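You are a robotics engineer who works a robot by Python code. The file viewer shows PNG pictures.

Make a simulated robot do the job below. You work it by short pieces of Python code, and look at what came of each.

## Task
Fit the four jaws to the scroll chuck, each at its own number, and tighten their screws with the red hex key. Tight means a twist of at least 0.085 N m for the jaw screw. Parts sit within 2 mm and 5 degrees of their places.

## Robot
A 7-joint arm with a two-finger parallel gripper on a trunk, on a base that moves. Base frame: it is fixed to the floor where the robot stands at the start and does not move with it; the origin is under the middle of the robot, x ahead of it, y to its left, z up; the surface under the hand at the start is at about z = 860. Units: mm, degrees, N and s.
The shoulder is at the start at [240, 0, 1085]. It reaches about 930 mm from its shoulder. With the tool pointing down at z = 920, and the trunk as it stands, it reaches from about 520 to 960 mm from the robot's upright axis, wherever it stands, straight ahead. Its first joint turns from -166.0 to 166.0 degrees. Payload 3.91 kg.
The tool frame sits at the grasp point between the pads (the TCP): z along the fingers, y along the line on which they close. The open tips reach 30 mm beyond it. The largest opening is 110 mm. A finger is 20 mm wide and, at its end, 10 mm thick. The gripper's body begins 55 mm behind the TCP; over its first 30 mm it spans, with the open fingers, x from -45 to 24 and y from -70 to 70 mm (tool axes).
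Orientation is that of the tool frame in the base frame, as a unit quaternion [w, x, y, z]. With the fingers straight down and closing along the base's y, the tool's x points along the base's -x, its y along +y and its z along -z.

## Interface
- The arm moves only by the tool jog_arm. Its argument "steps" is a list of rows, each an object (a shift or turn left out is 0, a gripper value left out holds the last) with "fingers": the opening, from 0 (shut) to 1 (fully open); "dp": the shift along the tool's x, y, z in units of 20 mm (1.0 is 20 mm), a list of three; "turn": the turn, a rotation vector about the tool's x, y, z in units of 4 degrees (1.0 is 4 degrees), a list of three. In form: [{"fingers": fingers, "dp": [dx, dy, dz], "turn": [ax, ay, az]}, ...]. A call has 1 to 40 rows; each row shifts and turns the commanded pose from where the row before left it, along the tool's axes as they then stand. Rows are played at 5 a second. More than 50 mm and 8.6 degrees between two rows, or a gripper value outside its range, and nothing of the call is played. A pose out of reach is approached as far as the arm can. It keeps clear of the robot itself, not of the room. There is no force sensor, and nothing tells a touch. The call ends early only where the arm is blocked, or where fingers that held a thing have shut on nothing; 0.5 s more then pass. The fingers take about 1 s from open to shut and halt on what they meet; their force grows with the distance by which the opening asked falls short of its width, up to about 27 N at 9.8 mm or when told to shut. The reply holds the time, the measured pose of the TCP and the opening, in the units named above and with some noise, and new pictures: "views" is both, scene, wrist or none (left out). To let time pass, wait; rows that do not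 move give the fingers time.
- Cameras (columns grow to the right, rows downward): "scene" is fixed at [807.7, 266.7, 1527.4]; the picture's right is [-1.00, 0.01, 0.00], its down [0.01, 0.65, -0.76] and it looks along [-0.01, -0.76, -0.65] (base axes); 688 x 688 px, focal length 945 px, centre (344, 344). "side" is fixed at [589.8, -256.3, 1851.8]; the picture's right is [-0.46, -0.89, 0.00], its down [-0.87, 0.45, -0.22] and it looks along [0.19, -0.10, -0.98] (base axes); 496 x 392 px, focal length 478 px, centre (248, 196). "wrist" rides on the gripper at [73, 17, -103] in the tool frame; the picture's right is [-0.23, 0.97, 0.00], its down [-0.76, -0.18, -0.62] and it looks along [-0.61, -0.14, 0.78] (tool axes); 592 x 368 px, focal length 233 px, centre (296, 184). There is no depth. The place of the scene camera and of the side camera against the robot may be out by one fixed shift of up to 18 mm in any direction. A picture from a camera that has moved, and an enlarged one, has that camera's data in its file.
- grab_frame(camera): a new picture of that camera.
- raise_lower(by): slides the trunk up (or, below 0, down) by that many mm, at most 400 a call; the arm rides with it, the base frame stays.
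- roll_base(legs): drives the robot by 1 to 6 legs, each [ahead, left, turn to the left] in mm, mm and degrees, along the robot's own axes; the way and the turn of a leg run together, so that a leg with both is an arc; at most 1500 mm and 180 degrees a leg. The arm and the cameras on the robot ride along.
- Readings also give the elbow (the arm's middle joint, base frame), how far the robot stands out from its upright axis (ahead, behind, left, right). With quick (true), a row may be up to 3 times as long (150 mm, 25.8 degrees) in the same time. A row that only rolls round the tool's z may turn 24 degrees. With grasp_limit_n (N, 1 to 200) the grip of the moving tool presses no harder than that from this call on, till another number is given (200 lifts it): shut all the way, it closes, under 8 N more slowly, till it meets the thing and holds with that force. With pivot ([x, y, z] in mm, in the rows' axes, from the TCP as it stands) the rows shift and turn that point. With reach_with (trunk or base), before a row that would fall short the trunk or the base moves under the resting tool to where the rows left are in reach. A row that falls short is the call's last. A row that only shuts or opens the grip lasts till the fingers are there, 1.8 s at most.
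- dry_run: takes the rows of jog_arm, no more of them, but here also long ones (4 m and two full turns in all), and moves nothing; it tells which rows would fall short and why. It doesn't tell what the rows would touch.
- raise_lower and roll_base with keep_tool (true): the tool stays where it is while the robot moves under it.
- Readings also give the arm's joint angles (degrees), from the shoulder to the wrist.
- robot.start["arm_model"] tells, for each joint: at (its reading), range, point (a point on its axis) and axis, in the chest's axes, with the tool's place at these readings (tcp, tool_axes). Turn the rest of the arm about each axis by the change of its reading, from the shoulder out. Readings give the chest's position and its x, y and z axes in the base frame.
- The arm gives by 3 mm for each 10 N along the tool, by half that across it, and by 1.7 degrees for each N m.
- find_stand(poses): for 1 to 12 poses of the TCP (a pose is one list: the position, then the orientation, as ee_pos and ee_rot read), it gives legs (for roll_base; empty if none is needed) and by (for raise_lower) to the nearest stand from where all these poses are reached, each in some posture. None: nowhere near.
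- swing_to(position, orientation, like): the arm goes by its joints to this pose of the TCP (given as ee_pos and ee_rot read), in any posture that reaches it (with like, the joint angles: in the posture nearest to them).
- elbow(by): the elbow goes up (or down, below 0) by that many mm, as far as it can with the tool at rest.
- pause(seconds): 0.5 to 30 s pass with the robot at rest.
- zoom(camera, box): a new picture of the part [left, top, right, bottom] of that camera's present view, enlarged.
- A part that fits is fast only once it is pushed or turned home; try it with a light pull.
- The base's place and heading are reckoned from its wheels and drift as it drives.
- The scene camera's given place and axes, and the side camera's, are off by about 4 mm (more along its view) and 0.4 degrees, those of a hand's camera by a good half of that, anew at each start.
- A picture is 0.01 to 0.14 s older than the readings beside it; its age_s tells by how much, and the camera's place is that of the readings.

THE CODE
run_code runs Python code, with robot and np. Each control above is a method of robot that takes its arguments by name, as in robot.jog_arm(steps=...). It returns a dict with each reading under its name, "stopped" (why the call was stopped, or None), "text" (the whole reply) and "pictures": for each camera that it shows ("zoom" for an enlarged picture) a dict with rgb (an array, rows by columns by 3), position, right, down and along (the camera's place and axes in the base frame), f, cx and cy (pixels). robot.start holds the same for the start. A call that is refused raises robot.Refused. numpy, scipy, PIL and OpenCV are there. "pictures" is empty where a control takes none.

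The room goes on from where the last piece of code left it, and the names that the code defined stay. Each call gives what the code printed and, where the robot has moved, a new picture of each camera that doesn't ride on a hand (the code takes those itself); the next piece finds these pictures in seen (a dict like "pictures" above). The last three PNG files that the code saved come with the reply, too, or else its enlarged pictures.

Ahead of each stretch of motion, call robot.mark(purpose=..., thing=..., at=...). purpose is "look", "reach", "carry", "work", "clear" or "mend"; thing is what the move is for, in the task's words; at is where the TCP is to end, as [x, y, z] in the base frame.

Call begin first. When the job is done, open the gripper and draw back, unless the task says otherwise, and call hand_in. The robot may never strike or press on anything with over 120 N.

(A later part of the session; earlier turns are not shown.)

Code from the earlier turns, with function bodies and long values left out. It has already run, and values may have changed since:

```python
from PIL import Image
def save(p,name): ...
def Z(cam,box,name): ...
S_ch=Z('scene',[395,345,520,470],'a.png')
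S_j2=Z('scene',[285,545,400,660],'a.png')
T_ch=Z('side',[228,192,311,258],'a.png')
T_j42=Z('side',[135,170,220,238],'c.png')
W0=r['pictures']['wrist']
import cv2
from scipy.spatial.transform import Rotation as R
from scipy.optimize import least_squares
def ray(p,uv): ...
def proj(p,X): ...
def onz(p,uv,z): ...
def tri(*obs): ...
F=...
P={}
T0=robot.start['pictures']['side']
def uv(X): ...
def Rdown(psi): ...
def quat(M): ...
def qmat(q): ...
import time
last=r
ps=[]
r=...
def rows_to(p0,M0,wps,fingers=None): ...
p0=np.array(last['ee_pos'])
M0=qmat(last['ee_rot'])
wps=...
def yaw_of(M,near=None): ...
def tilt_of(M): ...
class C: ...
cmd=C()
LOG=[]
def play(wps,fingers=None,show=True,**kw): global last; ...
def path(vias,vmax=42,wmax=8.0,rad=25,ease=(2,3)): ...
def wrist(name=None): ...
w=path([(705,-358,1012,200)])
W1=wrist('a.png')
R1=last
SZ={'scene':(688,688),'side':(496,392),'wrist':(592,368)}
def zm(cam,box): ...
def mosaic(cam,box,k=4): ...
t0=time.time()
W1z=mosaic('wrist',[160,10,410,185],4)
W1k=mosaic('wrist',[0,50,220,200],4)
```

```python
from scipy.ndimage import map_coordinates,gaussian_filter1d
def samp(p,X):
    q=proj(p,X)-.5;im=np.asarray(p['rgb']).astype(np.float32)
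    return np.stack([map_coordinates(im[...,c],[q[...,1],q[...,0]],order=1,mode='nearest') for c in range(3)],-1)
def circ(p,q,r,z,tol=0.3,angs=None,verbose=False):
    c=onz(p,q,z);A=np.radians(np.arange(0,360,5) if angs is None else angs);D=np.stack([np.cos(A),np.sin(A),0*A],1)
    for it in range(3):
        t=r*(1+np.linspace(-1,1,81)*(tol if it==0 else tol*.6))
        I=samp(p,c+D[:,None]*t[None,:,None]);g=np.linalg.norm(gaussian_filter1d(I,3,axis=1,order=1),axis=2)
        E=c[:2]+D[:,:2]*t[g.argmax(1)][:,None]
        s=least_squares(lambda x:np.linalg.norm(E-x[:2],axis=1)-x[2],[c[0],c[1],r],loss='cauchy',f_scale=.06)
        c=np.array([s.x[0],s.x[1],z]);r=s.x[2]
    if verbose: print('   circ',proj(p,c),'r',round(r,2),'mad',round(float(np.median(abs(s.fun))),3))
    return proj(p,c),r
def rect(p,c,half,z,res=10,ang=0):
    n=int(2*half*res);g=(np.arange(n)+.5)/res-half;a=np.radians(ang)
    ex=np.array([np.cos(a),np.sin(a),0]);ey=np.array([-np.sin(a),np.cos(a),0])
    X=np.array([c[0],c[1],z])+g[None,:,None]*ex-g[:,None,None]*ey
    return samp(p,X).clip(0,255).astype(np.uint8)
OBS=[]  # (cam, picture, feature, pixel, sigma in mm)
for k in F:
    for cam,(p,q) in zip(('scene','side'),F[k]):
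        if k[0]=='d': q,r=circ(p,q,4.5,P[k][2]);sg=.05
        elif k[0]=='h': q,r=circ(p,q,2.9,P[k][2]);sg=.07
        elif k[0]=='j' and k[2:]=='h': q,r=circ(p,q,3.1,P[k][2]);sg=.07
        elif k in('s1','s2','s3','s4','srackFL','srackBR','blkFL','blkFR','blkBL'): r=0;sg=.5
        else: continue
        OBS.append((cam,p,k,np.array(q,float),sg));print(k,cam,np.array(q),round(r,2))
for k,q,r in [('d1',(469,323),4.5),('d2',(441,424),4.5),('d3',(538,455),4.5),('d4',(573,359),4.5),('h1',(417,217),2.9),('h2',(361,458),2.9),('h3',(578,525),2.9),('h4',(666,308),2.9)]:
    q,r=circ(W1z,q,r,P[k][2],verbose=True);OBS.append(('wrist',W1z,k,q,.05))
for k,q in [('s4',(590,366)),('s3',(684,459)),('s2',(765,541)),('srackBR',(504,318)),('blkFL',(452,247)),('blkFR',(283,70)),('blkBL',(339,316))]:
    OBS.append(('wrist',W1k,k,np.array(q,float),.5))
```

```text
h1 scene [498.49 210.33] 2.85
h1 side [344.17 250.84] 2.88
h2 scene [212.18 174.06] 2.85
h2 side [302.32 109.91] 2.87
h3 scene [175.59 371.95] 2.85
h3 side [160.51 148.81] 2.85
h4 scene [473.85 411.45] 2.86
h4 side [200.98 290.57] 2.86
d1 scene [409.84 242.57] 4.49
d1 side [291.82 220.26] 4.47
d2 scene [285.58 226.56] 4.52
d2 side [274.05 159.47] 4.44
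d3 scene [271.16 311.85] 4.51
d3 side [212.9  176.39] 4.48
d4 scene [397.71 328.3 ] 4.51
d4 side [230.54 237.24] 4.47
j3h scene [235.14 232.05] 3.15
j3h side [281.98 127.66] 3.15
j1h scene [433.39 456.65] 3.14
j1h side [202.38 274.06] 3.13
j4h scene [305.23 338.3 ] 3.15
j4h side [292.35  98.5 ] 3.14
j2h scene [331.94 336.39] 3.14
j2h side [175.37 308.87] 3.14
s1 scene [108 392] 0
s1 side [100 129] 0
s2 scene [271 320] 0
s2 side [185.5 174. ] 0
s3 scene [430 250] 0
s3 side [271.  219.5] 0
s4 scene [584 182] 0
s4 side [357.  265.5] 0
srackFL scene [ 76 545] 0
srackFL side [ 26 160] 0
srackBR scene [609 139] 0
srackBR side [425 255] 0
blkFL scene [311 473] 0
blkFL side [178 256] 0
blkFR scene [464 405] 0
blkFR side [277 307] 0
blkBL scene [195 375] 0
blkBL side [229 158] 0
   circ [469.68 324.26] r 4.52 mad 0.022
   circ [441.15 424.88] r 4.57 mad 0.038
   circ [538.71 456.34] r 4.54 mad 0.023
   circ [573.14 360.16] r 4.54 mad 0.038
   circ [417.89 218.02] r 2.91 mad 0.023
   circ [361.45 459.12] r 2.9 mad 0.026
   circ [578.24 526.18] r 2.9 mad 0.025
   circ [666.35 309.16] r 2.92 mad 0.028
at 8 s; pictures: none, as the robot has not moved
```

```python
def camM(p):
    M=np.stack([p['right'],p['down'],p['along']],1).astype(float);u,s,v=np.linalg.svd(M);return u@v
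for p,r in((W0,robot.start),(W1,R1)):
    M=qmat(r['ee_rot']);print(M.T@(p['position']-np.array(r['ee_pos'])),(M.T@camM(p)).T.ravel().round(4).tolist())
```

```text
[  75.3   18.  -102.8] [-0.2283, 0.9736, -0.0004, -0.7615, -0.1788, -0.623, -0.6066, -0.142, 0.7822]
[  75.43   16.15 -102.89] [-0.2252, 0.9743, 0.0006, -0.7608, -0.1755, -0.6248, -0.6087, -0.1412, 0.7807]
at 8 s; pictures: none, as the robot has not moved
```

```python
for i in range(3):
    r=robot.pause(seconds=0.5);p=wrist()
    print(r['time'],r['ee_pos'],r['ee_rot'],r['opening'],r['joint angles'],r['chest position'],r['robot x, y, heading'])
    print('   ',p['position'],np.r_[p['right'],p['down'],p['along']].tolist())
```

```text
8.2 [704.1, -358.9, 1014.2] [-0.001, -0.172, 0.985, 0.001] 66.3 [-63.7, 101.4, 76.7, 114.0, 74.0, 97.3, 77.0] [229.2, -121.9, 1085.6] [108.9, -51.2, -30.5]
    [ 628.  -369.3 1117.3] [-0.1179, 0.993, 0.0008, 0.7769, 0.0918, 0.623, 0.6185, 0.0741, -0.7823]
8.7 [704.0, -358.9, 1014.3] [-0.001, -0.171, 0.985, 0.001] 66.3 [-63.7, 101.4, 76.7, 114.0, 74.0, 97.3, 77.0] [229.2, -121.9, 1085.6] [108.9, -51.2, -30.5]
    [ 628.2 -368.3 1116.2] [-0.1153, 0.9933, 0.0001, 0.7769, 0.0901, 0.6232, 0.619, 0.072, -0.7821]
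9.2 [704.0, -358.9, 1014.3] [-0.001, -0.171, 0.985, 0.001] 66.3 [-63.7, 101.4, 76.7, 114.0, 74.0, 97.3, 77.0] [229.2, -121.9, 1085.6] [108.9, -51.2, -30.5]
    [ 628.2 -368.3 1116.2] [-0.1153, 0.9933, 0.0001, 0.7769, 0.0901, 0.6231, 0.619, 0.072, -0.7821]
at 9 s; pictures: scene, side
```

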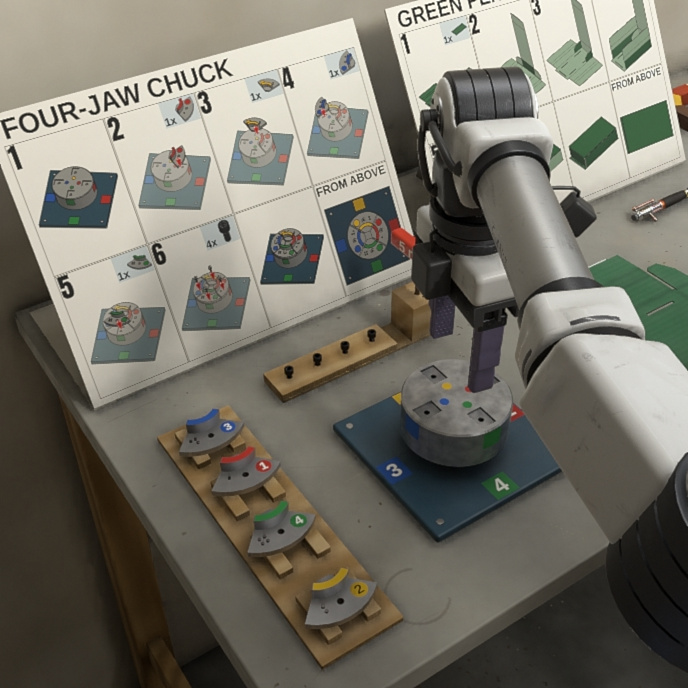

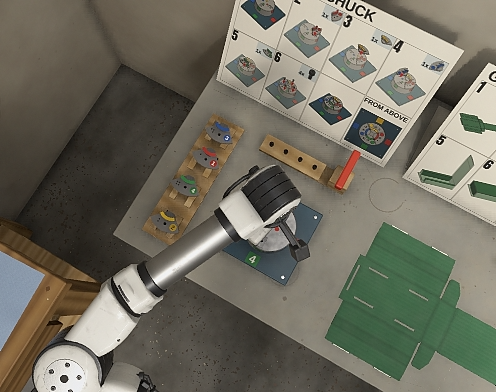

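```python
last=r
def tag(p): p['ee']=(np.array(last['ee_pos'],float),qmat(last['ee_rot']));p['t']=last['time'];p['open']=last['opening'];return p
W1k['ee']=(np.array(R1['ee_pos']),qmat(R1['ee_rot']));W1k['t']=R1['time'];W1z['ee']=W1k['ee'];W1z['t']=R1['time']
W2z=tag(mosaic('wrist',[160,10,410,185],6))
for k,q,rr in [('d1',(469,323),4.5),('d2',(441,424),4.5),('d3',(538,455),4.5),('d4',(573,359),4.5),('h1',(417,217),2.9),('h2',(361,458),2.9),('h3',(578,525),2.9),('h4',(666,308),2.9)]:
    q,_=circ(W2z,np.array(q)*1.5,rr,P[k][2]);print(k,q/1.5);OBS.append(('wrist',W2z,k,q,.05))
S1f=tag(zm('scene',[405,290,520,405]))
def crop(p,box,k,name=None,marks=None):
    im=Image.fromarray(np.asarray(p['rgb']).astype(np.uint8)).crop(box).resize((int((box[2]-box[0])*k),int((box[3]-box[1])*k)),Image.BICUBIC)
    a=np.array(im)
    if marks is not None:
        for m in marks: cv2.drawMarker(a,(int((m[0]-box[0])*k),int((m[1]-box[1])*k)),(0,255,0),cv2.MARKER_CROSS,9,1)
    if name: Image.fromarray(a).save(name)
    return a
def gam(a,g=.6): return (255*(a/255.)**g).astype(np.uint8)
def show(a,name): Image.fromarray(a).save(name)
show(gam(np.hstack([crop(W2z,(400,760,600,1000),3),crop(W2z,(1130,610,1330,850),3)])),'a.png')
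show(gam(np.hstack([crop(S1f,(130,190,310,320),3),crop(S1f,(360,510,540,640),3)])),'b.png')
```

```text
d1 [470.74 325.37]
d2 [442.33 425.7 ]
d3 [539.7  456.99]
d4 [574.11 361.11]
h1 [418.96 219.35]
h2 [362.7  459.75]
h3 [579.06 526.51]
h4 [667.05 310.13]
at 9 s; pictures: a.png, b.png
```

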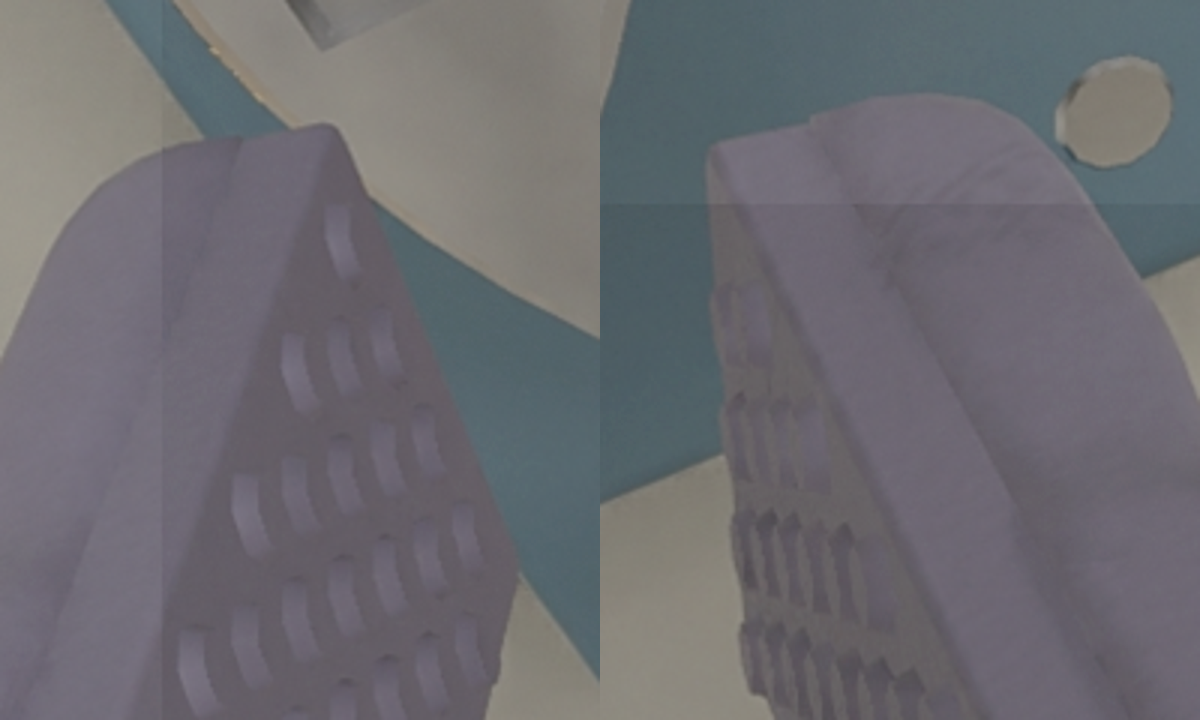

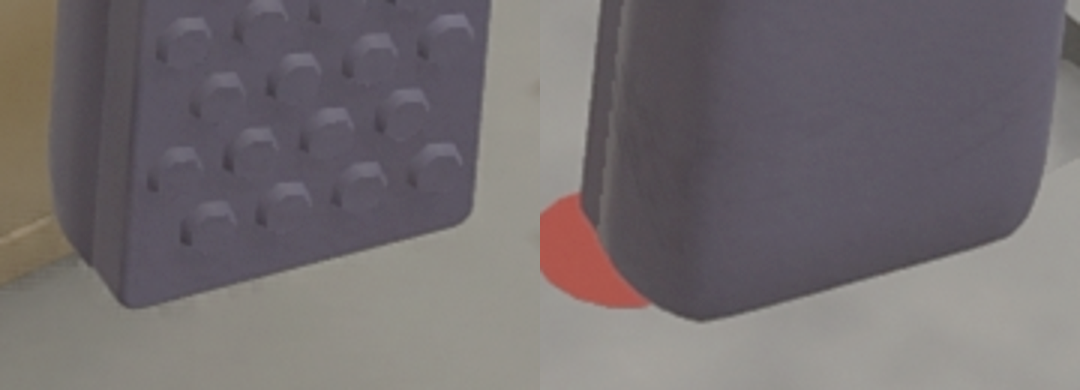

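```python
HE0=(np.array([73.,17,-103]),camM({'right':[-0.2283,0.9736,0],'down':[-0.7615,-0.1788,-0.623],'along':[-0.6066,-0.142,0.7822]}))
FIX0={'scene':(np.array(S_ch['position']),camM(S_ch)),'side':(np.array(T_ch['position']),camM(T_ch))}
TOBS=[('wrist',W2z,(1,-1),(511,800),.2),('wrist',W2z,(1,1),(1165,657.7),.2),('wrist',W2z,(-1,-1),(573.3,950),.4),('scene',S1f,(-1,-1),(171.3,294),.2),('scene',S1f,(1,-1),(287,264),.2)]
CAL={'he':HE0,**FIX0};Q={k:v.copy() for k,v in P.items()}
LEVEL=[(['d1','d2','d3','d4'],.03),(['h1','h2','h3','h4'],.03),(['j1h','j2h','j3h','j4h'],.05),(['s1','s2','s3','s4'],.1)]
def dpose(T,x): return (T[0]+x[:3],R.from_rotvec(x[3:6],degrees=True).as_matrix()@T[1])
def comp(A,B): return (A[0]+A[1]@B[0],A[1]@B[1])
def inv(A): return (-A[1].T@A[0],A[1].T)
def withpose(p,T):
    o=dict(p);o['position']=T[0];o['right'],o['down'],o['along']=T[1].T;return o
def BA(verbose=True,sp=.3,sa=.06):
    ks=sorted({o[2] for o in OBS});ts=sorted({o[1]['t'] for o in OBS if o[0]=='wrist'}|{o[1]['t'] for o in TOBS})
    def un(x):
        c={'scene':dpose(FIX0['scene'],x[0:6]),'side':dpose(FIX0['side'],x[6:12]),'he':dpose(HE0,x[12:18])}
        X={k:x[21+3*i:24+3*i] for i,k in enumerate(ks)};o=21+3*len(ks)
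        return c,x[18:21],X,{t:x[o+6*i:o+6*i+6] for i,t in enumerate(ts)}
    def res(x,det=False):
        c,fg,X,dE=un(x);out=[];D=[];cache={}
        def ee(p):
            if p['t'] not in cache: cache[p['t']]=dpose(p['ee'],dE[p['t']])
            return cache[p['t']]
        def one(cam,p,Xw,q):
            T=comp(ee(p),c['he']) if cam=='wrist' else c[cam];d=T[1].T@(Xw-T[0])
            return d[:2]-d[2]*np.array([q[0]-p['cx'],q[1]-p['cy']])/p['f']
        for cam,p,k,q,sg in OBS: e=one(cam,p,X[k],q);out+=list(e/sg);D.append((cam,k,p.get('t'),e,sg))
        for cam,p,s,q,sg in TOBS:
            E=ee(p);e=one(cam,p,E[0]+E[1]@np.array([s[0]*(10+fg[0]),s[1]*(p['open']/2+.5+fg[1]),30+fg[2]]),q);out+=list(e/sg);D.append((cam,s,p['t'],e,sg))
        for g,sg in LEVEL:
            z=np.array([X[k][2] for k in g]);out+=list((z-z.mean())/sg)
        out+=list((x[0:3]+x[6:9])/2/15)+list((x[0:3]-x[6:9])/7)+list(x[3:6]/.6)+list(x[9:12]/.6)+list(x[12:15]/2.5)+list(x[15:18]/.25)+list(fg/[.4,.4,.1])
        for t in ts: out+=list(dE[t][:3]/sp)+list(dE[t][3:]/sa)
        return D if det else np.array(out)
    x0=np.r_[np.zeros(21),np.concatenate([Q[k] for k in ks]),np.zeros(6*len(ts))]
    s=least_squares(res,x0,loss='soft_l1',f_scale=2.5);c,fg,X,dE=un(s.x);CAL.update(c);Q.update(X)
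    sd=np.sqrt(np.diag(np.linalg.inv(s.jac.T@s.jac)))
    print('cost',round(s.cost,1),'scene',s.x[:6],'side',s.x[6:12],'\nhe',s.x[12:18],sd[12:18],'finger',fg)
    for t in ts: print('  dE',t,dE[t])
    for cam,k,t,e,sg in res(s.x,True):
        if np.linalg.norm(e)>2.5*sg: print('  big',cam,k,t,e)
    if verbose:
        for i,k in enumerate(ks): print(k,Q[k],sd[21+3*i:24+3*i])
def cal(p,cam): return withpose(p,comp(p['ee'],CAL['he']) if cam=='wrist' else CAL[cam])
BA()
```

```text
cost 12.8 scene [ 6.61 -6.68  7.96  0.33 -0.37 -0.51] side [-0.14 -6.24  7.66  0.01 -0.1  -0.35] 
he [-1.37 -3.29  2.99  0.14 -0.03 -0.  ] [0.61 0.38 0.99 0.11 0.15 0.16] finger [-0.28  0.2  -0.  ]
  dE 7.7 [-0.06  0.02  0.03 -0.   -0.01 -0.02]
  dE 9.2 [ 0.06 -0.02 -0.03 -0.01 -0.    0.04]
blkBL [ 750.3  -556.85  910.18] [0.76 1.76 1.13]
blkFL [ 728.81 -523.48  910.78] [0.65 1.53 1.2 ]
blkFR [ 696.12 -544.76  910.21] [0.62 1.68 1.18]
d1 [ 688.99 -378.05  930.43] [0.28 0.31 0.56]
d2 [ 709.59 -382.55  930.43] [0.27 0.33 0.56]
d3 [ 714.08 -361.95  930.43] [0.28 0.27 0.56]
d4 [ 693.47 -357.47  930.43] [0.28 0.27 0.56]
h1 [ 672.26 -388.79  927.45] [0.35 0.37 0.59]
h2 [ 720.35 -399.27  927.45] [0.3  0.42 0.59]
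h3 [ 730.82 -351.21  927.45] [0.34 0.29 0.59]
h4 [ 682.74 -340.75  927.45] [0.32 0.3  0.58]
j1h [ 897.49 -322.16  880.51] [1.49 0.69 1.06]
j2h [ 812.7  -184.62  880.52] [1.03 1.29 1.06]
j3h [ 933.59 -372.73  880.51] [1.76 0.8  1.06]
j4h [ 862.93 -256.13  880.52] [1.28 0.89 1.06]
s1 [ 861.22 -462.22  884.19] [1.31 1.17 1.08]
s2 [ 831.81 -481.12  884.18] [1.12 1.2  1.08]
s3 [ 802.55 -499.92  884.18] [0.95 1.31 1.08]
s4 [ 773.43 -518.78  884.19] [0.8  1.44 1.08]
srackBR [ 767.42 -545.43  872.99] [0.84 1.73 1.4 ]
srackFL [ 866.61 -434.88  872.93] [1.35 1.11 1.46]
at 9 s; pictures: none, as the robot has not moved
```

```python
JA={}
for j in '1234':
    an=[]
    for i,cam in enumerate(('scene','side')):
        L=onz(cal(F[f'j{j}L'][i][0],cam),F[f'j{j}L'][i][1],880.5);Rr=onz(cal(F[f'j{j}R'][i][0],cam),F[f'j{j}R'][i][1],880.5)
        a=np.degrees(np.arctan2(*(L-Rr)[1::-1]))+90;an.append(a)
        o=np.array([np.cos(np.radians(a)),np.sin(np.radians(a)),0])
        print(j,cam,round(a,2),round(np.linalg.norm(L-Rr),2),round(((L+Rr)/2-Q[f'j{j}h'])@o,2),np.cross(o,(L+Rr)/2-Q[f'j{j}h'])[2].round(2))
    JA[j]=np.mean(an)
def e2(a): return np.array([np.cos(np.radians(a)),np.sin(np.radians(a)),0])
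def Rz(a): return R.from_euler('z',a,degrees=True).as_matrix()
for k in ['j2ribLo','j2ribRo','j2ribLi','j2ribRi']:
    X,e=tri((cal(F[k][0][0],'scene'),F[k][0][1]),(cal(F[k][1][0],'side'),F[k][1][1]));print(k,Rz(JA['2']).T@(X-Q['j2h']),e)
CC=np.mean([Q[f'd{i}'] for i in '1234'],0)
CA=np.mean([np.degrees(np.arctan2(*(Q['h3']-Q['h1'])[1::-1])),np.degrees(np.arctan2(*(Q['h4']-Q['h2'])[1::-1]))-90]);print(CC,CA,np.linalg.norm(Q['h3']-Q['h1']))
def grid(a,res=10,step=5):
    a=a.copy();n=a.shape[0];c=n//2
    for i in range(-(c//(res*step)),c//(res*step)+1):
        for j in range(-(c//(res*step)),c//(res*step)+1):
            cv2.drawMarker(a,(c+i*res*step,c+j*res*step),(0,255,0) if (i or j) else (255,0,0),cv2.MARKER_CROSS,5,1)
    return a
show(np.hstack([grid(rect(cal(T_j42,'side'),Q['j2h'],40,880.5,8,JA['2']),8),grid(rect(cal(S_j2,'scene'),Q['j2h'],40,893.5,8,JA['2']),8)]),'a.png')
show(np.hstack([grid(rect(cal(W2z,'wrist'),Q['h4'],16,CC[2],20,CA+90),20),grid(rect(cal(S_ch,'scene'),Q['h1'],16,CC[2],20,CA+180),20)]),'b.png')
Z('scene',[150,80,220,150],'c.png');
```

```text
1 scene 119.44 69.91 1.99 0.03
1 side 119.07 69.96 1.89 0.33
2 scene 122.73 69.73 1.87 0.08
2 side 122.01 70.14 1.46 -0.02
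3 scene 122.88 69.7 2.04 0.11
3 side 122.05 70.34 1.78 0.1
4 scene 124.74 69.83 1.92 0.22
4 side 123.94 69.95 1.38 0.1
j2ribLo [-14.11 -17.84  12.52] [0.13, 0.13]
j2ribRo [-13.63  17.55  14.17] [0.1, 0.1]
j2ribLi [-18.96 -13.9   13.65] [0.05, 0.05]
j2ribRi [-19.15  13.5   13.14] [0.24, 0.24]
[ 701.54 -370.01  930.43] 32.7099375791452 69.58104034294067
at 9 s; pictures: a.png, b.png, c.png
```

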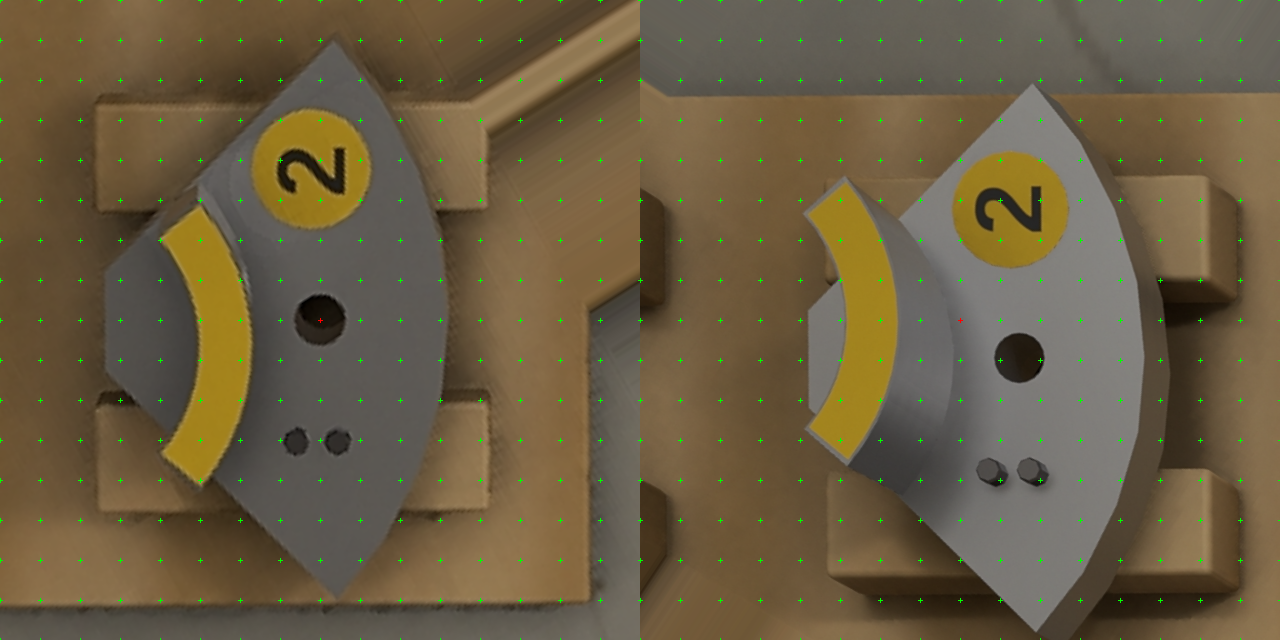

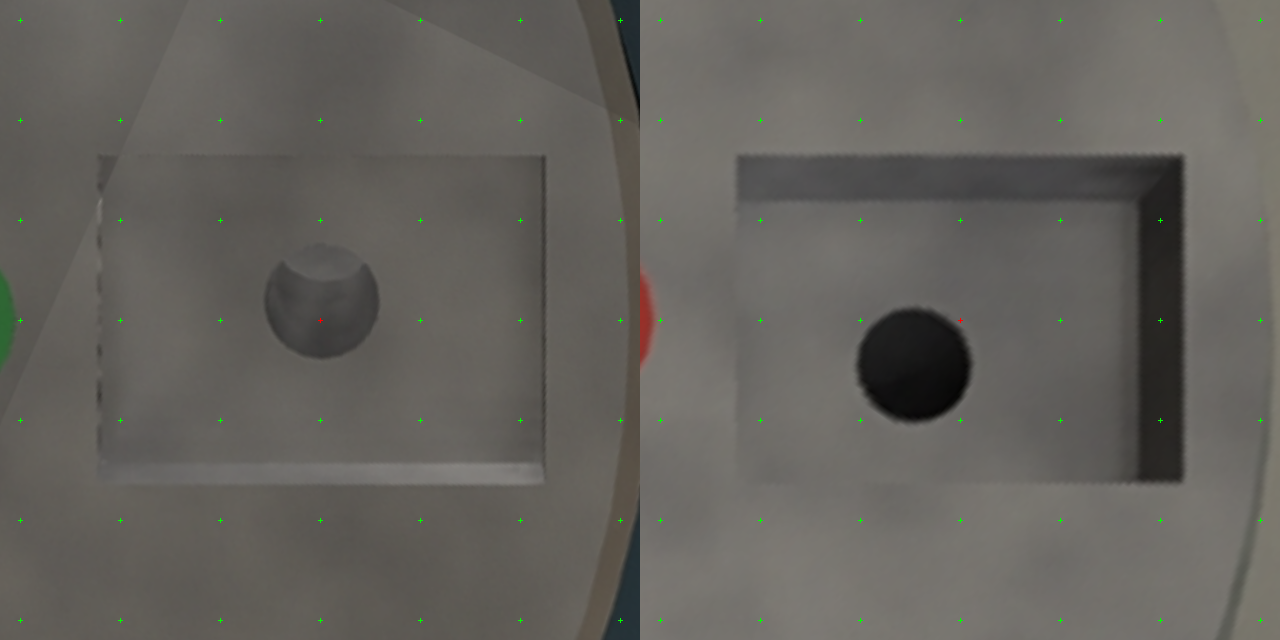

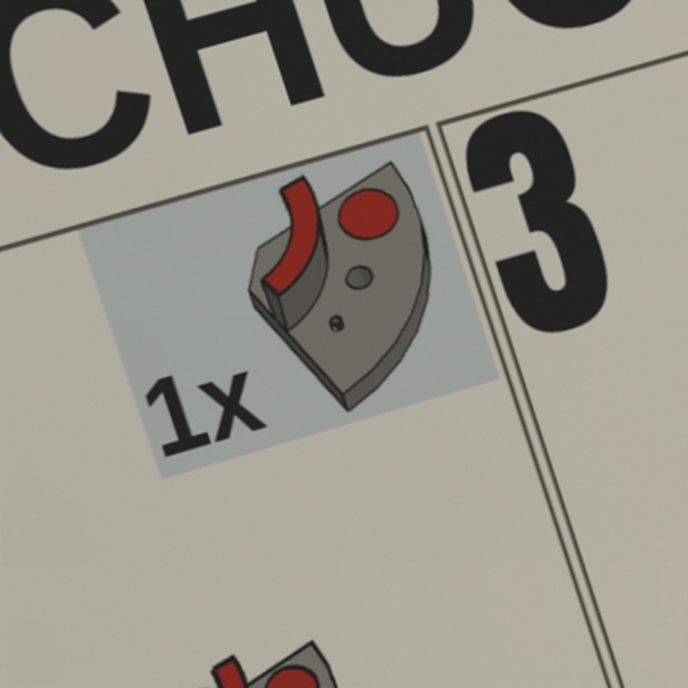

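```python
GR=-12.25
def graspxy(j): return Q[f'j{j}h']+e2(JA[j])*GR
g=graspxy('1');print(g)
robot.mark(purpose='reach',thing='jaw 1',at=[float(g[0]),float(g[1]),912.5])
w=path([(g[0]-15,g[1]-3,985,JA['1']+89),(g[0],g[1],942,JA['1']+90)],rad=40);print(len(w))
play(w,fingers=26/110)
W3=tag(mosaic('wrist',[130,10,450,200],5));save(W3,'a.png')
S3=tag(zm('scene',[185,395,300,510]));save(S3,'b.png')
```

```text
[ 903.48 -332.84  880.51]
9
t 11.5 cmd [ 903.48 -332.84  942.  ] 209.26 meas [ 902.1 -332.   944.4] 208.96 err [-1.38  0.84  2.4 ] tilt [-0.22 -0.06] open 26.4 q [-53.4, 95.6, 87.6, 75.4, 84.9, 93.8, 98.1] stopped None
at 11 s; pictures: scene, side, a.png, b.png
```

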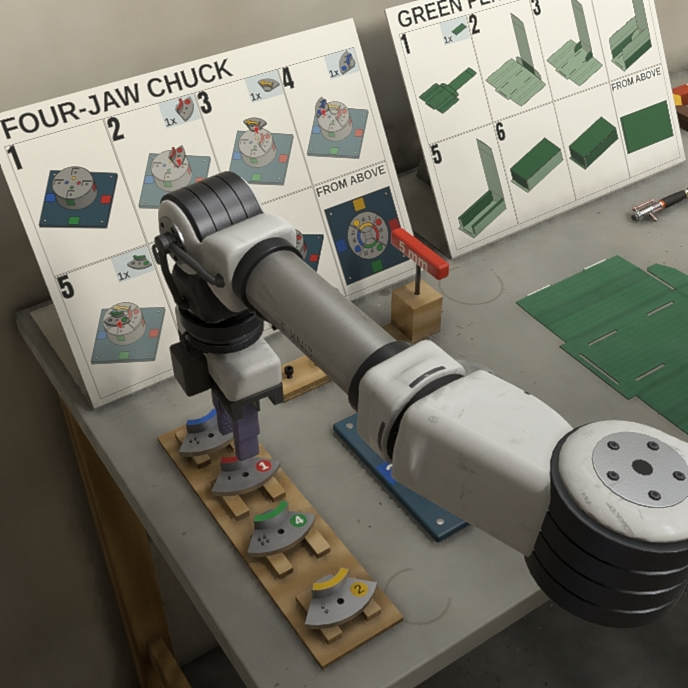

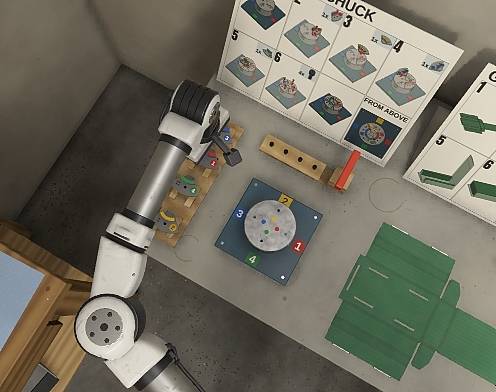

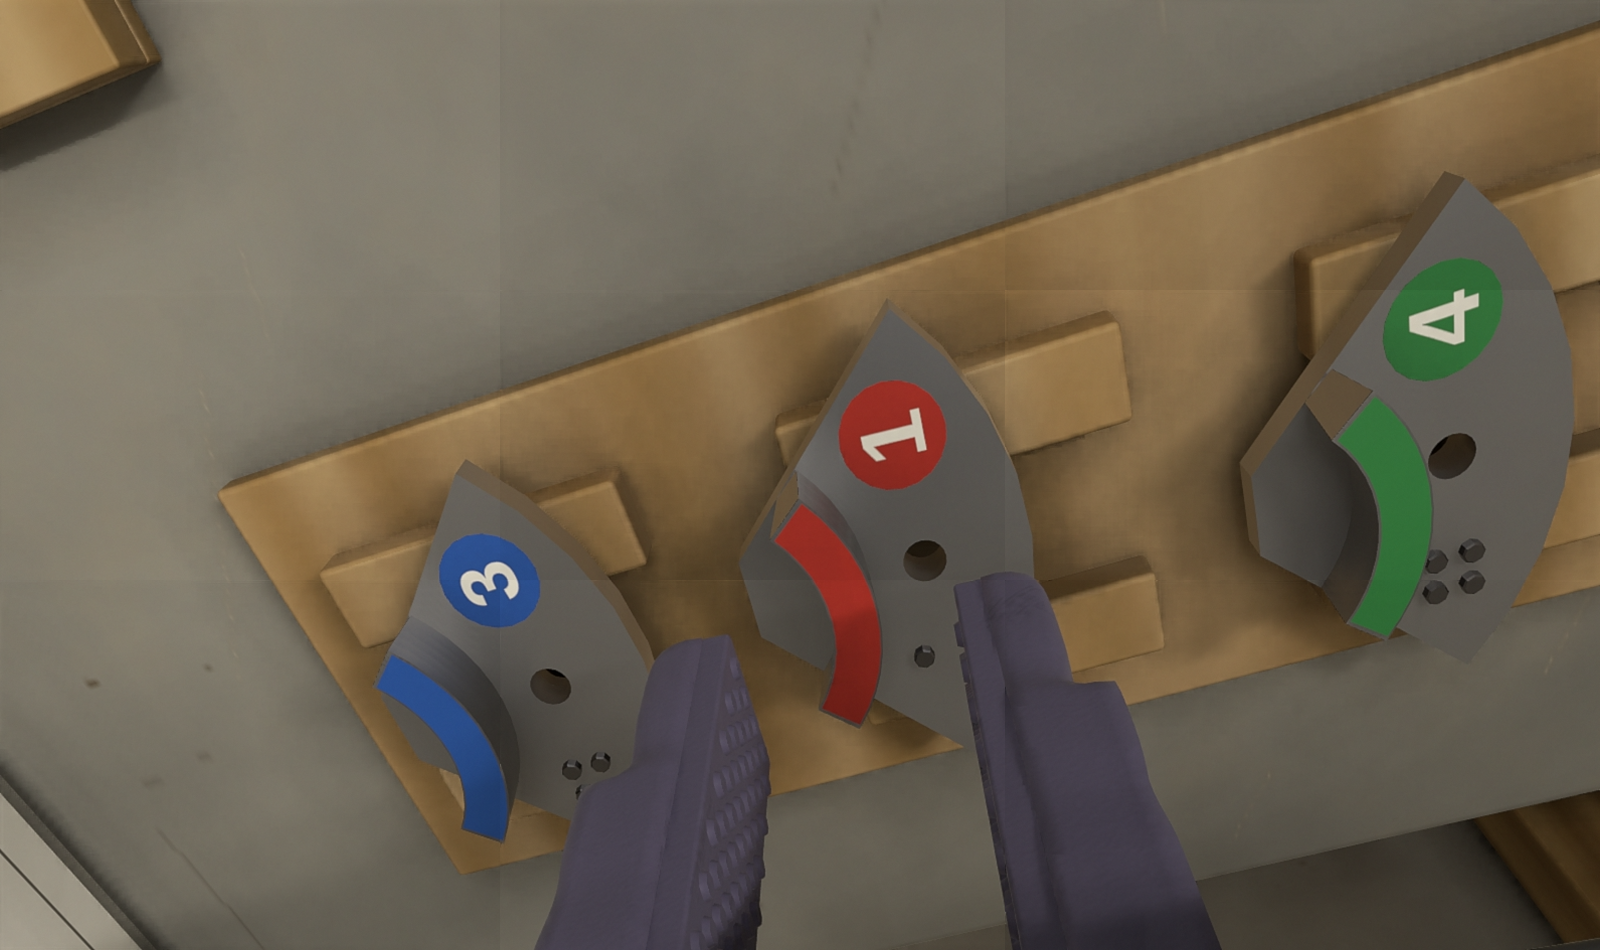

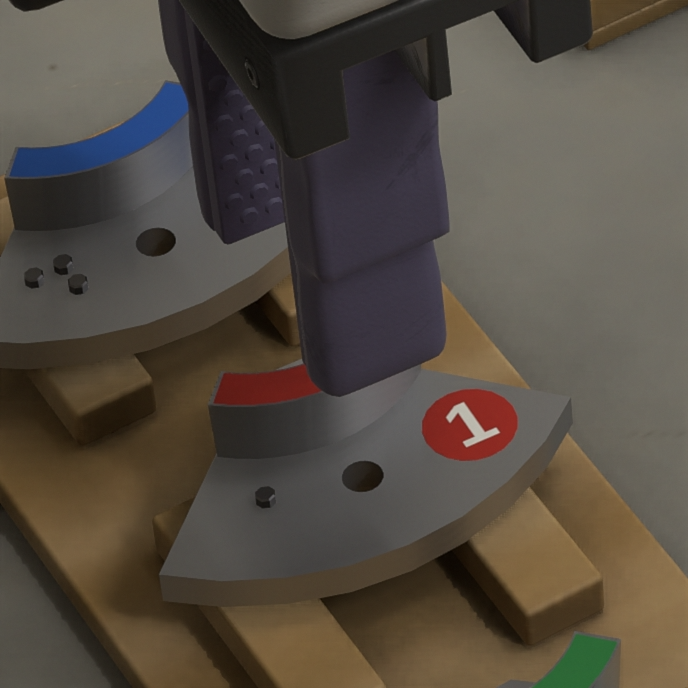

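```python
def addc(cam,p,k,r,sg=.06,tol=.3,angs=None,X=None,q=None):
    X=Q[k] if X is None else X;pc=cal(p,cam);q0=proj(pc,X)
    q,rr=circ(pc,q0 if q is None else q,r,X[2],tol,angs);Q.setdefault(k,np.array(X));OBS.append((cam,p,k,q,sg));print(cam,k,q,'r',round(rr,2),'off',(onz(pc,q,X[2])-X)[:2])
for k,q in [('j1h',(925,560)),('j3h',(551,686)),('j4h',(1452,456))]: addc('wrist',W3,k,3.17,q=q)
for j in '1234':
    X=Q[f'j{j}h']+Rz(JA[j])@np.array([-.8,18.7,0.])
    addc('scene',F[f'j{j}h'][0][0],f'j{j}n',7.3,X=X,tol=.15);addc('side',F[f'j{j}h'][1][0],f'j{j}n',7.3,X=X,tol=.15)
for k,q in [('j1n',(892,434)),('j3n',(490,580)),('j4n',(1443,319))]: addc('wrist',W3,k,7.3,q=q,tol=.15)
LEVEL.append((['j1n','j2n','j3n','j4n'],.05))
TOBS+=[('wrist',W3,(1,-1),(729,634),.2),('wrist',W3,(1,1),(954,586),.2),('scene',S3,(-1,-1),(226,246),.25)]
BA()
```

```text
wrist j1h [924.94 560.97] r 3.2 off [0.68 0.22]
wrist j3h [550.67 686.78] r 3.22 off [ 1.03 -0.02]
wrist j4h [1452.08  456.54] r 3.19 off [0.45 0.35]
scene j1n [536.03 407.08] r 7.4 off [-0.03 -0.35]
side j1n [247.51 299.18] r 7.38 off [-0.03 -0.26]
scene j2n [442.72 264.73] r 7.41 off [ 0.05 -0.37]
side j2n [221.65 332.12] r 7.42 off [ 0.01 -0.34]
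scene j3n [332.02 182.68] r 7.41 off [ 0.   -0.38]
side j3n [328.25 149.6 ] r 7.41 off [ 0.02 -0.33]
scene j4n [410.03 272.67] r 7.42 off [ 0.05 -0.41]
side j4n [338.89 119.28] r 7.39 off [ 0.04 -0.36]
wrist j1n [892.38 436.69] r 7.44 off [ 0.57 -0.13]
wrist j3n [489.78 581.96] r 7.47 off [ 0.93 -0.43]
wrist j4n [1442.25  321.55] r 7.44 off [ 0.45 -0.07]
cost 15.7 scene [ 5.81 -6.74  9.61  0.4  -0.46 -0.5 ] side [-2.08 -7.7   8.38  0.1  -0.22 -0.34] 
he [-1.2  -3.48  3.06  0.08 -0.1   0.02] [0.36 0.25 0.38 0.08 0.13 0.1 ] finger [-0.3   0.24 -0.  ]
  dE 7.7 [-0.02  0.01  0.14 -0.02 -0.02 -0.01]
  dE 9.2 [ 0.1  -0.04  0.08 -0.02 -0.01  0.05]
  dE 11.5 [-0.08  0.04 -0.23  0.03  0.02 -0.03]
blkBL [ 750.51 -557.    910.  ] [0.53 0.83 0.87]
blkFL [ 729.   -523.59  910.63] [0.52 0.83 0.98]
blkFR [ 696.27 -544.88  910.01] [0.49 0.87 0.95]
d1 [ 689.09 -378.08  930.44] [0.25 0.26 0.33]
d2 [ 709.71 -382.59  930.45] [0.23 0.25 0.33]
d3 [ 714.2  -361.97  930.44] [0.23 0.23 0.32]
d4 [ 693.58 -357.49  930.44] [0.25 0.25 0.33]
h1 [ 672.35 -388.82  927.46] [0.27 0.28 0.33]
h2 [ 720.47 -399.31  927.46] [0.23 0.26 0.33]
h3 [ 730.97 -351.23  927.46] [0.23 0.23 0.33]
h4 [ 682.84 -340.76  927.46] [0.26 0.25 0.33]
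j1h [ 897.88 -322.01  880.87] [0.33 0.3  0.4 ]
j1n [ 881.89 -332.14  880.88] [0.31 0.28 0.4 ]
j2h [ 812.99 -184.37  880.87] [0.4  0.39 0.41]
j2n [ 797.63 -195.42  880.87] [0.38 0.37 0.4 ]
j3h [ 934.04 -372.64  880.87] [0.38 0.35 0.41]
j3n [ 918.66 -383.69  880.88] [0.36 0.34 0.4 ]
j4h [ 863.28 -255.95  880.87] [0.34 0.32 0.4 ]
j4n [ 848.32 -267.54  880.87] [0.31 0.29 0.39]
s1 [ 861.62 -462.32  884.14] [0.51 0.62 0.6 ]
s2 [ 832.14 -481.2   884.12] [0.5  0.56 0.6 ]
s3 [ 802.84 -499.99  884.12] [0.49 0.59 0.6 ]
s4 [ 773.67 -518.83  884.13] [0.48 0.64 0.6 ]
srackBR [ 767.7  -545.53  872.79] [0.54 0.83 0.95]
srackFL [ 867.   -434.85  873.09] [0.52 0.71 1.05]
at 11 s; pictures: none, as the robot has not moved
```

```python
def ang(v): return np.degrees(np.arctan2(v[1],v[0]))%360
print([round(ang(Q[f'j{j}n']-Q[f'j{j}h'])-JA[j],2) for j in '1234'],[np.linalg.norm(Q[f'j{j}n']-Q[f'j{j}h']).round(2) for j in '1234'])
pc=cal(W3,'wrist');L=onz(pc,(962,747),880.87);Rr=onz(pc,(889,305),880.87);print('j1 by corners',ang(L-Rr)+90,np.linalg.norm(L-Rr))
def sync():
    cmd.p=np.array(last['ee_pos'],float);cmd.M=qmat(last['ee_rot']);cmd.psi=yaw_of(cmd.M,cmd.psi)
g=graspxy('1');sync()
w=path([(g[0],g[1],912.8,JA['1']+90)],vmax=16,ease=(1,2))
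play(w)
play([w[-1]],fingers=0)
W4=tag(mosaic('wrist',[215,50,375,200],6));save(W4,'a.png')
S4=tag(zm('scene',[185,395,300,510]));save(S4,'b.png')
```

```text
[np.float64(93.11), np.float64(93.35), np.float64(93.23), np.float64(93.42)] [np.float64(18.92), np.float64(18.92), np.float64(18.94), np.float64(18.93)]
j1 by corners 117.6458061878013 68.94088712769988
t 12.7 cmd [ 903.86 -332.7   912.8 ] 209.26 meas [ 905.6 -333.4  912.8] 209.32 err [ 1.74 -0.7   0.  ] tilt [ 0.36 -0.02] open 26.4 q [-53.1, 93.5, 89.5, 75.5, 87.0, 91.1, 97.5] stopped None
t 13.4 cmd [ 903.86 -332.7   912.8 ] 209.26 meas [ 905.6 -333.3  912.9] 209.32 err [ 1.74 -0.6   0.1 ] tilt [ 0.36 -0.02] open 9.0 q [-53.1, 93.5, 89.5, 75.5, 87.0, 91.1, 97.5] stopped None
at 13 s; pictures: scene, side, a.png, b.png
```

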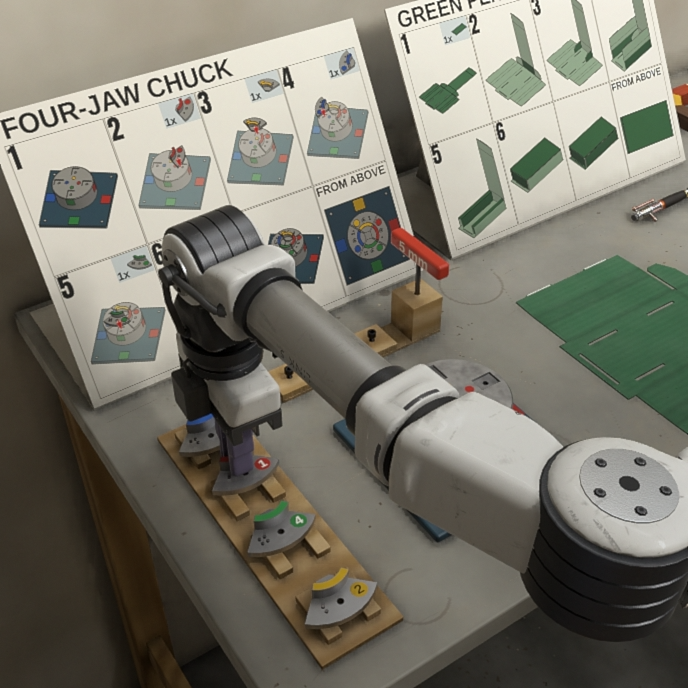

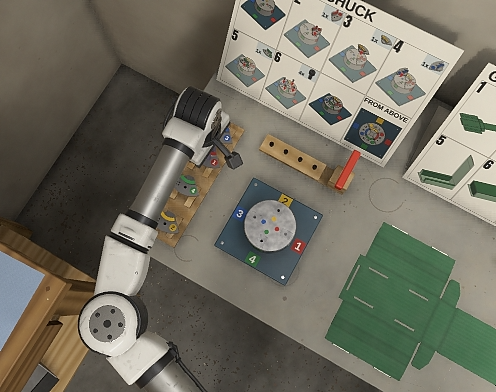

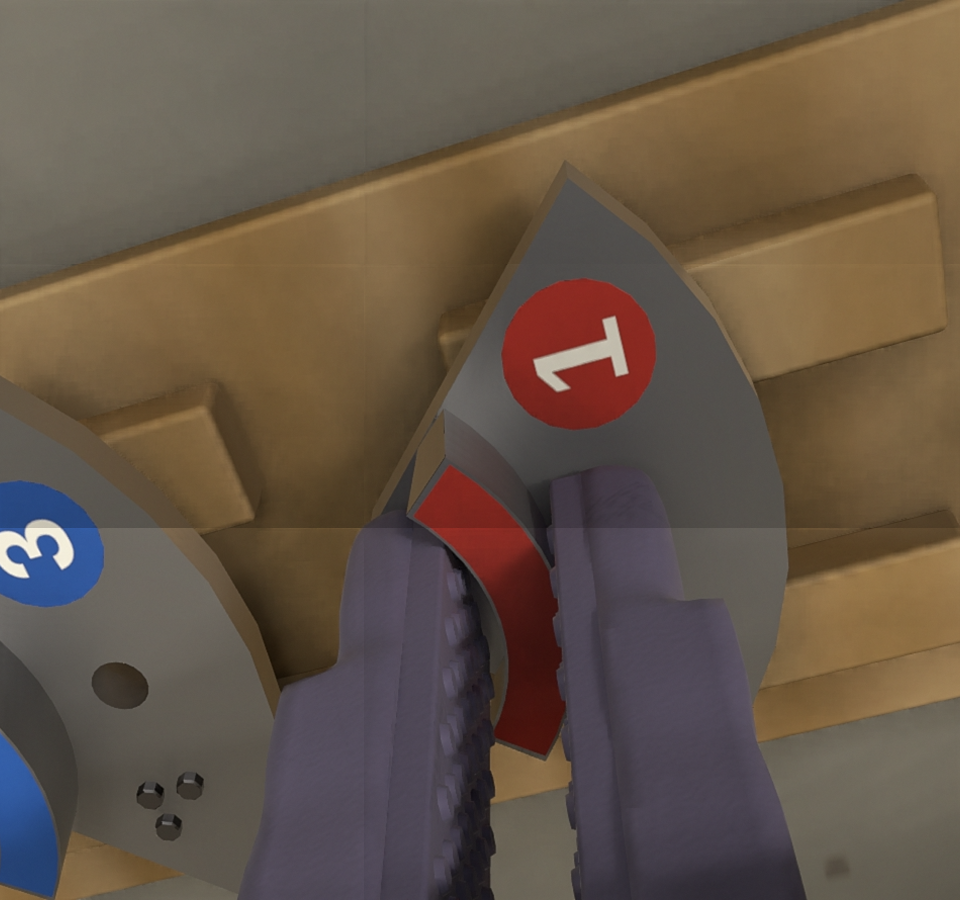

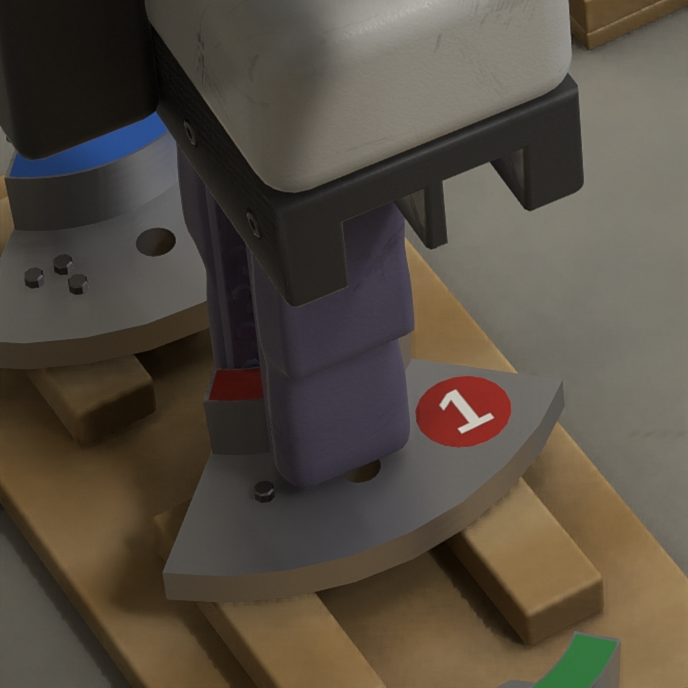

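```python
JM=dict(cx=-34.8,ri=20.8,ro=27.0,hi=41.,ho=41.,zr=13.5,lx=-1.1,ly=18.9,lr=7.43,hr=3.18,xc=1.9,yc=35.,xi=-26.8,yi=6.3)
def arc(c,r,a0,a1,n,z):
    a=np.radians(np.linspace(a0,a1,n));N=np.stack([np.cos(a),np.sin(a),0*a],1);return np.array([c[0],c[1],z])+r*N,N
def seg(A,B,n,out,m=.12):
    A=np.array(A,float);B=np.array(B,float);t=np.linspace(m,1-m,n)[:,None];d=(B-A)/np.linalg.norm(B-A);N=np.array([d[1],-d[0],0]);N*=np.sign(N@np.array(out,float))
    return A+t*(B-A),np.tile(N,(n,1))
def jawmodel(m):
    c=np.array([m['cx'],0,0]);zr=np.array([0,0,m['zr']]);E=[]
    E.append((*arc((m['lx'],m['ly']),m['lr'],0,350,36,0),'c'))
    E.append((*arc(c,m['ro'],-39,39,30,m['zr']),'c'))
    X,N=arc(c,m['ri'],-38,38,24,m['zr']);E.append((X,-N,'c'))
    for s in(1,-1):
        E.append((*seg(c+zr+m['ri']*e2(s*m['hi']),c+zr+m['ro']*e2(s*m['ho']),8,(-1,s,0),.2),'c'))
        E.append((*seg((m['xi'],s*m['yi'],0),(m['xc'],s*m['yc'],0),30,(-1,s,0),.05),'g'))
    E.append((*arc((0,0),m['hr'],0,345,24,0),'g'))
    return np.vstack([e[0] for e in E]),np.vstack([e[1] for e in E]),np.concatenate([[e[2]]*len(e[0]) for e in E])
COL={'1':np.array([2,-1.3,-.7]),'2':np.array([1,.6,-1.6]),'3':np.array([-1.3,-.4,1.7]),'4':np.array([-1.3,2,-.7])}
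def edges(p,X,N,kind,col,w,thr=(14,7)):
    t=np.linspace(-w,w,int(2*w/.025)+1);I=samp(p,X[:,None]+N[:,None]*t[None,:,None]);G=gaussian_filter1d(I,4,axis=1,order=1)/.025*.3
    g=np.where((kind=='c')[:,None],-(G@(col/np.linalg.norm(col))),np.linalg.norm(G,axis=2));i=g.argmax(1)
    q=proj(p,X);h,wd=p['rgb'].shape[:2]
    ok=(g.max(1)>np.where(kind=='c',thr[0],thr[1]))&(i>1)&(i<len(t)-2)&(q[:,0]>3)&(q[:,1]>3)&(q[:,0]<wd-3)&(q[:,1]<h-3)
    return X+N*t[i][:,None],ok
def hit_box(o,X,lo,hi):
    d=X-o;d=np.where(abs(d)<1e-9,1e-9,d);a=(np.array(lo)-o)/d;b=(np.array(hi)-o)/d
    t0=np.minimum(a,b).max(1);t1=np.maximum(a,b).min(1);return (t0<t1)&(t0<1)&(t1>0)
def hidden_by_fingers(p,X):
    if 'ee' not in p: return np.zeros(len(X),bool)
    E=p['ee'];o=E[1].T@(p['position']-E[0]);Y=(X-E[0])@E[1];h=p['open']/2
    return hit_box(o,Y,(-10.5,h-.5,-60),(10.5,h+10.5,30.5))|hit_box(o,Y,(-10.5,-h-10.5,-60),(10.5,-h+.5,30.5))|hit_box(o,Y,(-10.5,h,-60),(10.5,h+14,10))|hit_box(o,Y,(-10.5,-h-14,-60),(10.5,-h,10))
def hidden_by_rib(p,T,Xm):
    o=T[1].T@(p['position']-T[0]);h=np.zeros(len(Xm),bool)
    for z in np.linspace(0,13.5,12):
        Y=Xm+(o-Xm)*((z-Xm[:,2])/(o[2]-Xm[:,2]))[:,None];r=np.hypot(Y[:,0]+34.8,Y[:,1]);a=np.degrees(np.arctan2(Y[:,1],Y[:,0]+34.8))
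        h|=(r>19.5)&(r<28.3)&(abs(a)<46)
    return h&(Xm[:,2]<1)
def eres(p,X,N,Y,up):
    # distance (mm, across the ray) of model points from the plane through the camera and the seen edge
    tg=np.cross(up,N);n=np.cross(Y-p['position'],tg);n/=np.linalg.norm(n,axis=1)[:,None];return ((X-Y)*n).sum(1)
views={j:[cal(F[f'j{j}h'][0][0],'scene'),cal(F[f'j{j}h'][1][0],'side')]+([cal(W3,'wrist')] if j!='2' else []) for j in '1234'}
keys=list(JM);x=np.r_[[JM[k] for k in keys],np.concatenate([[*Q[f'j{j}h'],JA[j]] for j in '1234'])]
def unp(x): return dict(zip(keys,x)),{j:(x[len(keys)+4*i:][:3],Rz(x[len(keys)+4*i+3])) for i,j in enumerate('1234')}
for w in(1.,.5,.35):
    m,Ts=unp(x);Xm,Nm,kd=jawmodel(m);D=[]
    for j in '1234':
        T=Ts[j];X=T[0]+Xm@T[1].T;N=Nm@T[1].T
        for p in views[j]:
            Y,ok=edges(p,X,N,kd,COL[j],w,(8,6));ok&=~hidden_by_fingers(p,X)&~hidden_by_rib(p,T,Xm);D.append((j,p,Y[ok],N[ok],ok))
    def res(x):
        m,Ts=unp(x);Xm=jawmodel(m)[0]
        return np.concatenate([eres(p,Ts[j][0]+Xm[ok]@Ts[j][1].T,N,Y,[0,0,1.]) for j,p,Y,N,ok in D])
    s=least_squares(res,x,loss='cauchy',f_scale=w/6);x=s.x;print(len(s.fun),np.median(abs(s.fun)))
JM,Ts=unp(x);print({k:round(float(v),2) for k,v in JM.items()})
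for j in '1234': JA[j]=yaw_of(Ts[j][1]);print(j,Ts[j][0]-Q[f'j{j}h'],JA[j])
```

```text
1832 0.037991858581414024
1801 0.034174275971389355
1424 0.03278478340449405
{'cx': -34.92, 'ri': 20.75, 'ro': 27.11, 'hi': 39.81, 'ho': 39.87, 'zr': 13.01, 'lx': -1.01, 'ly': 18.91, 'lr': 7.4, 'hr': 3.17, 'xc': 56198.17, 'yc': 106502.63, 'xi': 84780.85, 'yi': -162164.53}
1 [ 0.02 -0.    0.01] 119.37859993093763
2 [-0.01  0.    0.02] 122.69345204537628
3 [-0.02  0.    0.04] 122.65547308190027
4 [0.01 0.   0.04] 124.71299747078642
at 13 s; pictures: none, as the robot has not moved
```

```python
JM.update(xc=1.9,yc=35.,xi=-26.8,yi=6.3)
x=np.r_[[JM[k] for k in keys],np.concatenate([[*Q[f'j{j}h'],JA[j]] for j in '1234'])];xx0=x.copy()
for w in(.6,.35):
    m,Ts=unp(x);Xm,Nm,kd=jawmodel(m);D=[]
    for j in '1234':
        T=Ts[j];X=T[0]+Xm@T[1].T;N=Nm@T[1].T
        for p in views[j]:
            Y,ok=edges(p,X,N,kd,COL[j],w,(8,6));ok&=~hidden_by_fingers(p,X)&~hidden_by_rib(p,T,Xm);D.append((j,p,Y[ok],N[ok],ok))
    def res(x):
        m,Ts=unp(x);Xm=jawmodel(m)[0]
        return np.concatenate([eres(p,Ts[j][0]+Xm[ok]@Ts[j][1].T,N,Y,[0,0,1.]) for j,p,Y,N,ok in D]+[np.repeat([m['xc']-1.9,m['xi']+26.8],200)])
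    s=least_squares(res,x,loss='cauchy',f_scale=w/6);x=s.x;print(len(s.fun),np.median(abs(s.fun)))
JM,Ts=unp(x);print({k:round(float(v),2) for k,v in JM.items()})
for j in '1234': JA[j]=yaw_of(Ts[j][1]);print(j,Ts[j][0]-Q[f'j{j}h'],JA[j])
def fitjaw(j,T,pics,ws=(2.,1.,.5,.3),dof=6,draw=None):
    Xm,Nm,kd=jawmodel(JM)
    for w in ws:
        X=T[0]+Xm@T[1].T;N=Nm@T[1].T;D=[]
        for p in pics:
            Y,ok=edges(p,X,N,kd,COL[j],w,(8,6));ok&=~hidden_by_fingers(p,X)&~hidden_by_rib(p,T,Xm)
            if w>.6: ok&=kd=='c'
            D.append((p,Y[ok],N[ok],ok))
        def res(x):
            U=dpose(T,x);return np.concatenate([eres(p,U[0]+Xm[ok]@U[1].T,N,Y,T[1][:,2]) for p,Y,N,ok in D])
        ex=(lambda x:x) if dof==6 else (lambda x:np.array([x[0],x[1],0,0,0,x[2]]))
        s=least_squares(lambda x:res(ex(x)),np.zeros(dof),loss='cauchy',f_scale=w/5);T=dpose(T,ex(s.x))
    print(' jaw',j,'at',T[0],'yaw',round(yaw_of(T[1])%360,2),'tilt',tilt_of(T[1]),'n',[int(d[3].sum()) for d in D],'mad',round(float(np.median(abs(s.fun))),3))
    if draw:
        for (p,Y,N,ok),nm in zip(D,draw):
            a=np.array(p['rgb']).astype(np.uint8).copy()
            for q in proj(p,T[0]+Xm[ok]@T[1].T): cv2.circle(a,(int(q[0]),int(q[1])),1,(0,255,255),-1)
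            show(a,nm)
    return T
Tj=fitjaw('1',(Q['j1h']+[1,-1,0],Rz(JA['1']+2)),[cal(W4,'wrist'),cal(S4,'scene')],draw=['a.png','b.png'])
INH=comp(inv(W4['ee']),Tj);print(INH)
```

```text
2233 0.02600995935899851
2234 0.023412609374267146
{'cx': -34.92, 'ri': 20.75, 'ro': 27.11, 'hi': 39.82, 'ho': 39.88, 'zr': 13.03, 'lx': -1.01, 'ly': 18.91, 'lr': 7.4, 'hr': 3.17, 'xc': 1.9, 'yc': 35.05, 'xi': -26.8, 'yi': 6.32}
1 [ 0.03 -0.    0.01] 119.36517945462253
2 [-0.    0.01  0.02] 122.68166032353766
3 [-0.02 -0.01  0.01] 122.69723819073752
4 [0.02 0.   0.03] 124.69767811023996
 jaw 1 at [ 898.05 -323.5   881.19] yaw 121.69 tilt [-0.84  0.98] n [94, 72] mad 0.063
(array([ 1.95, 12.35, 31.65]), array([[ 0.04,  1.  , -0.  ],
       [ 1.  , -0.04,  0.02],
       [ 0.02, -0.  , -1.  ]]))
at 13 s; pictures: a.png, b.png
```

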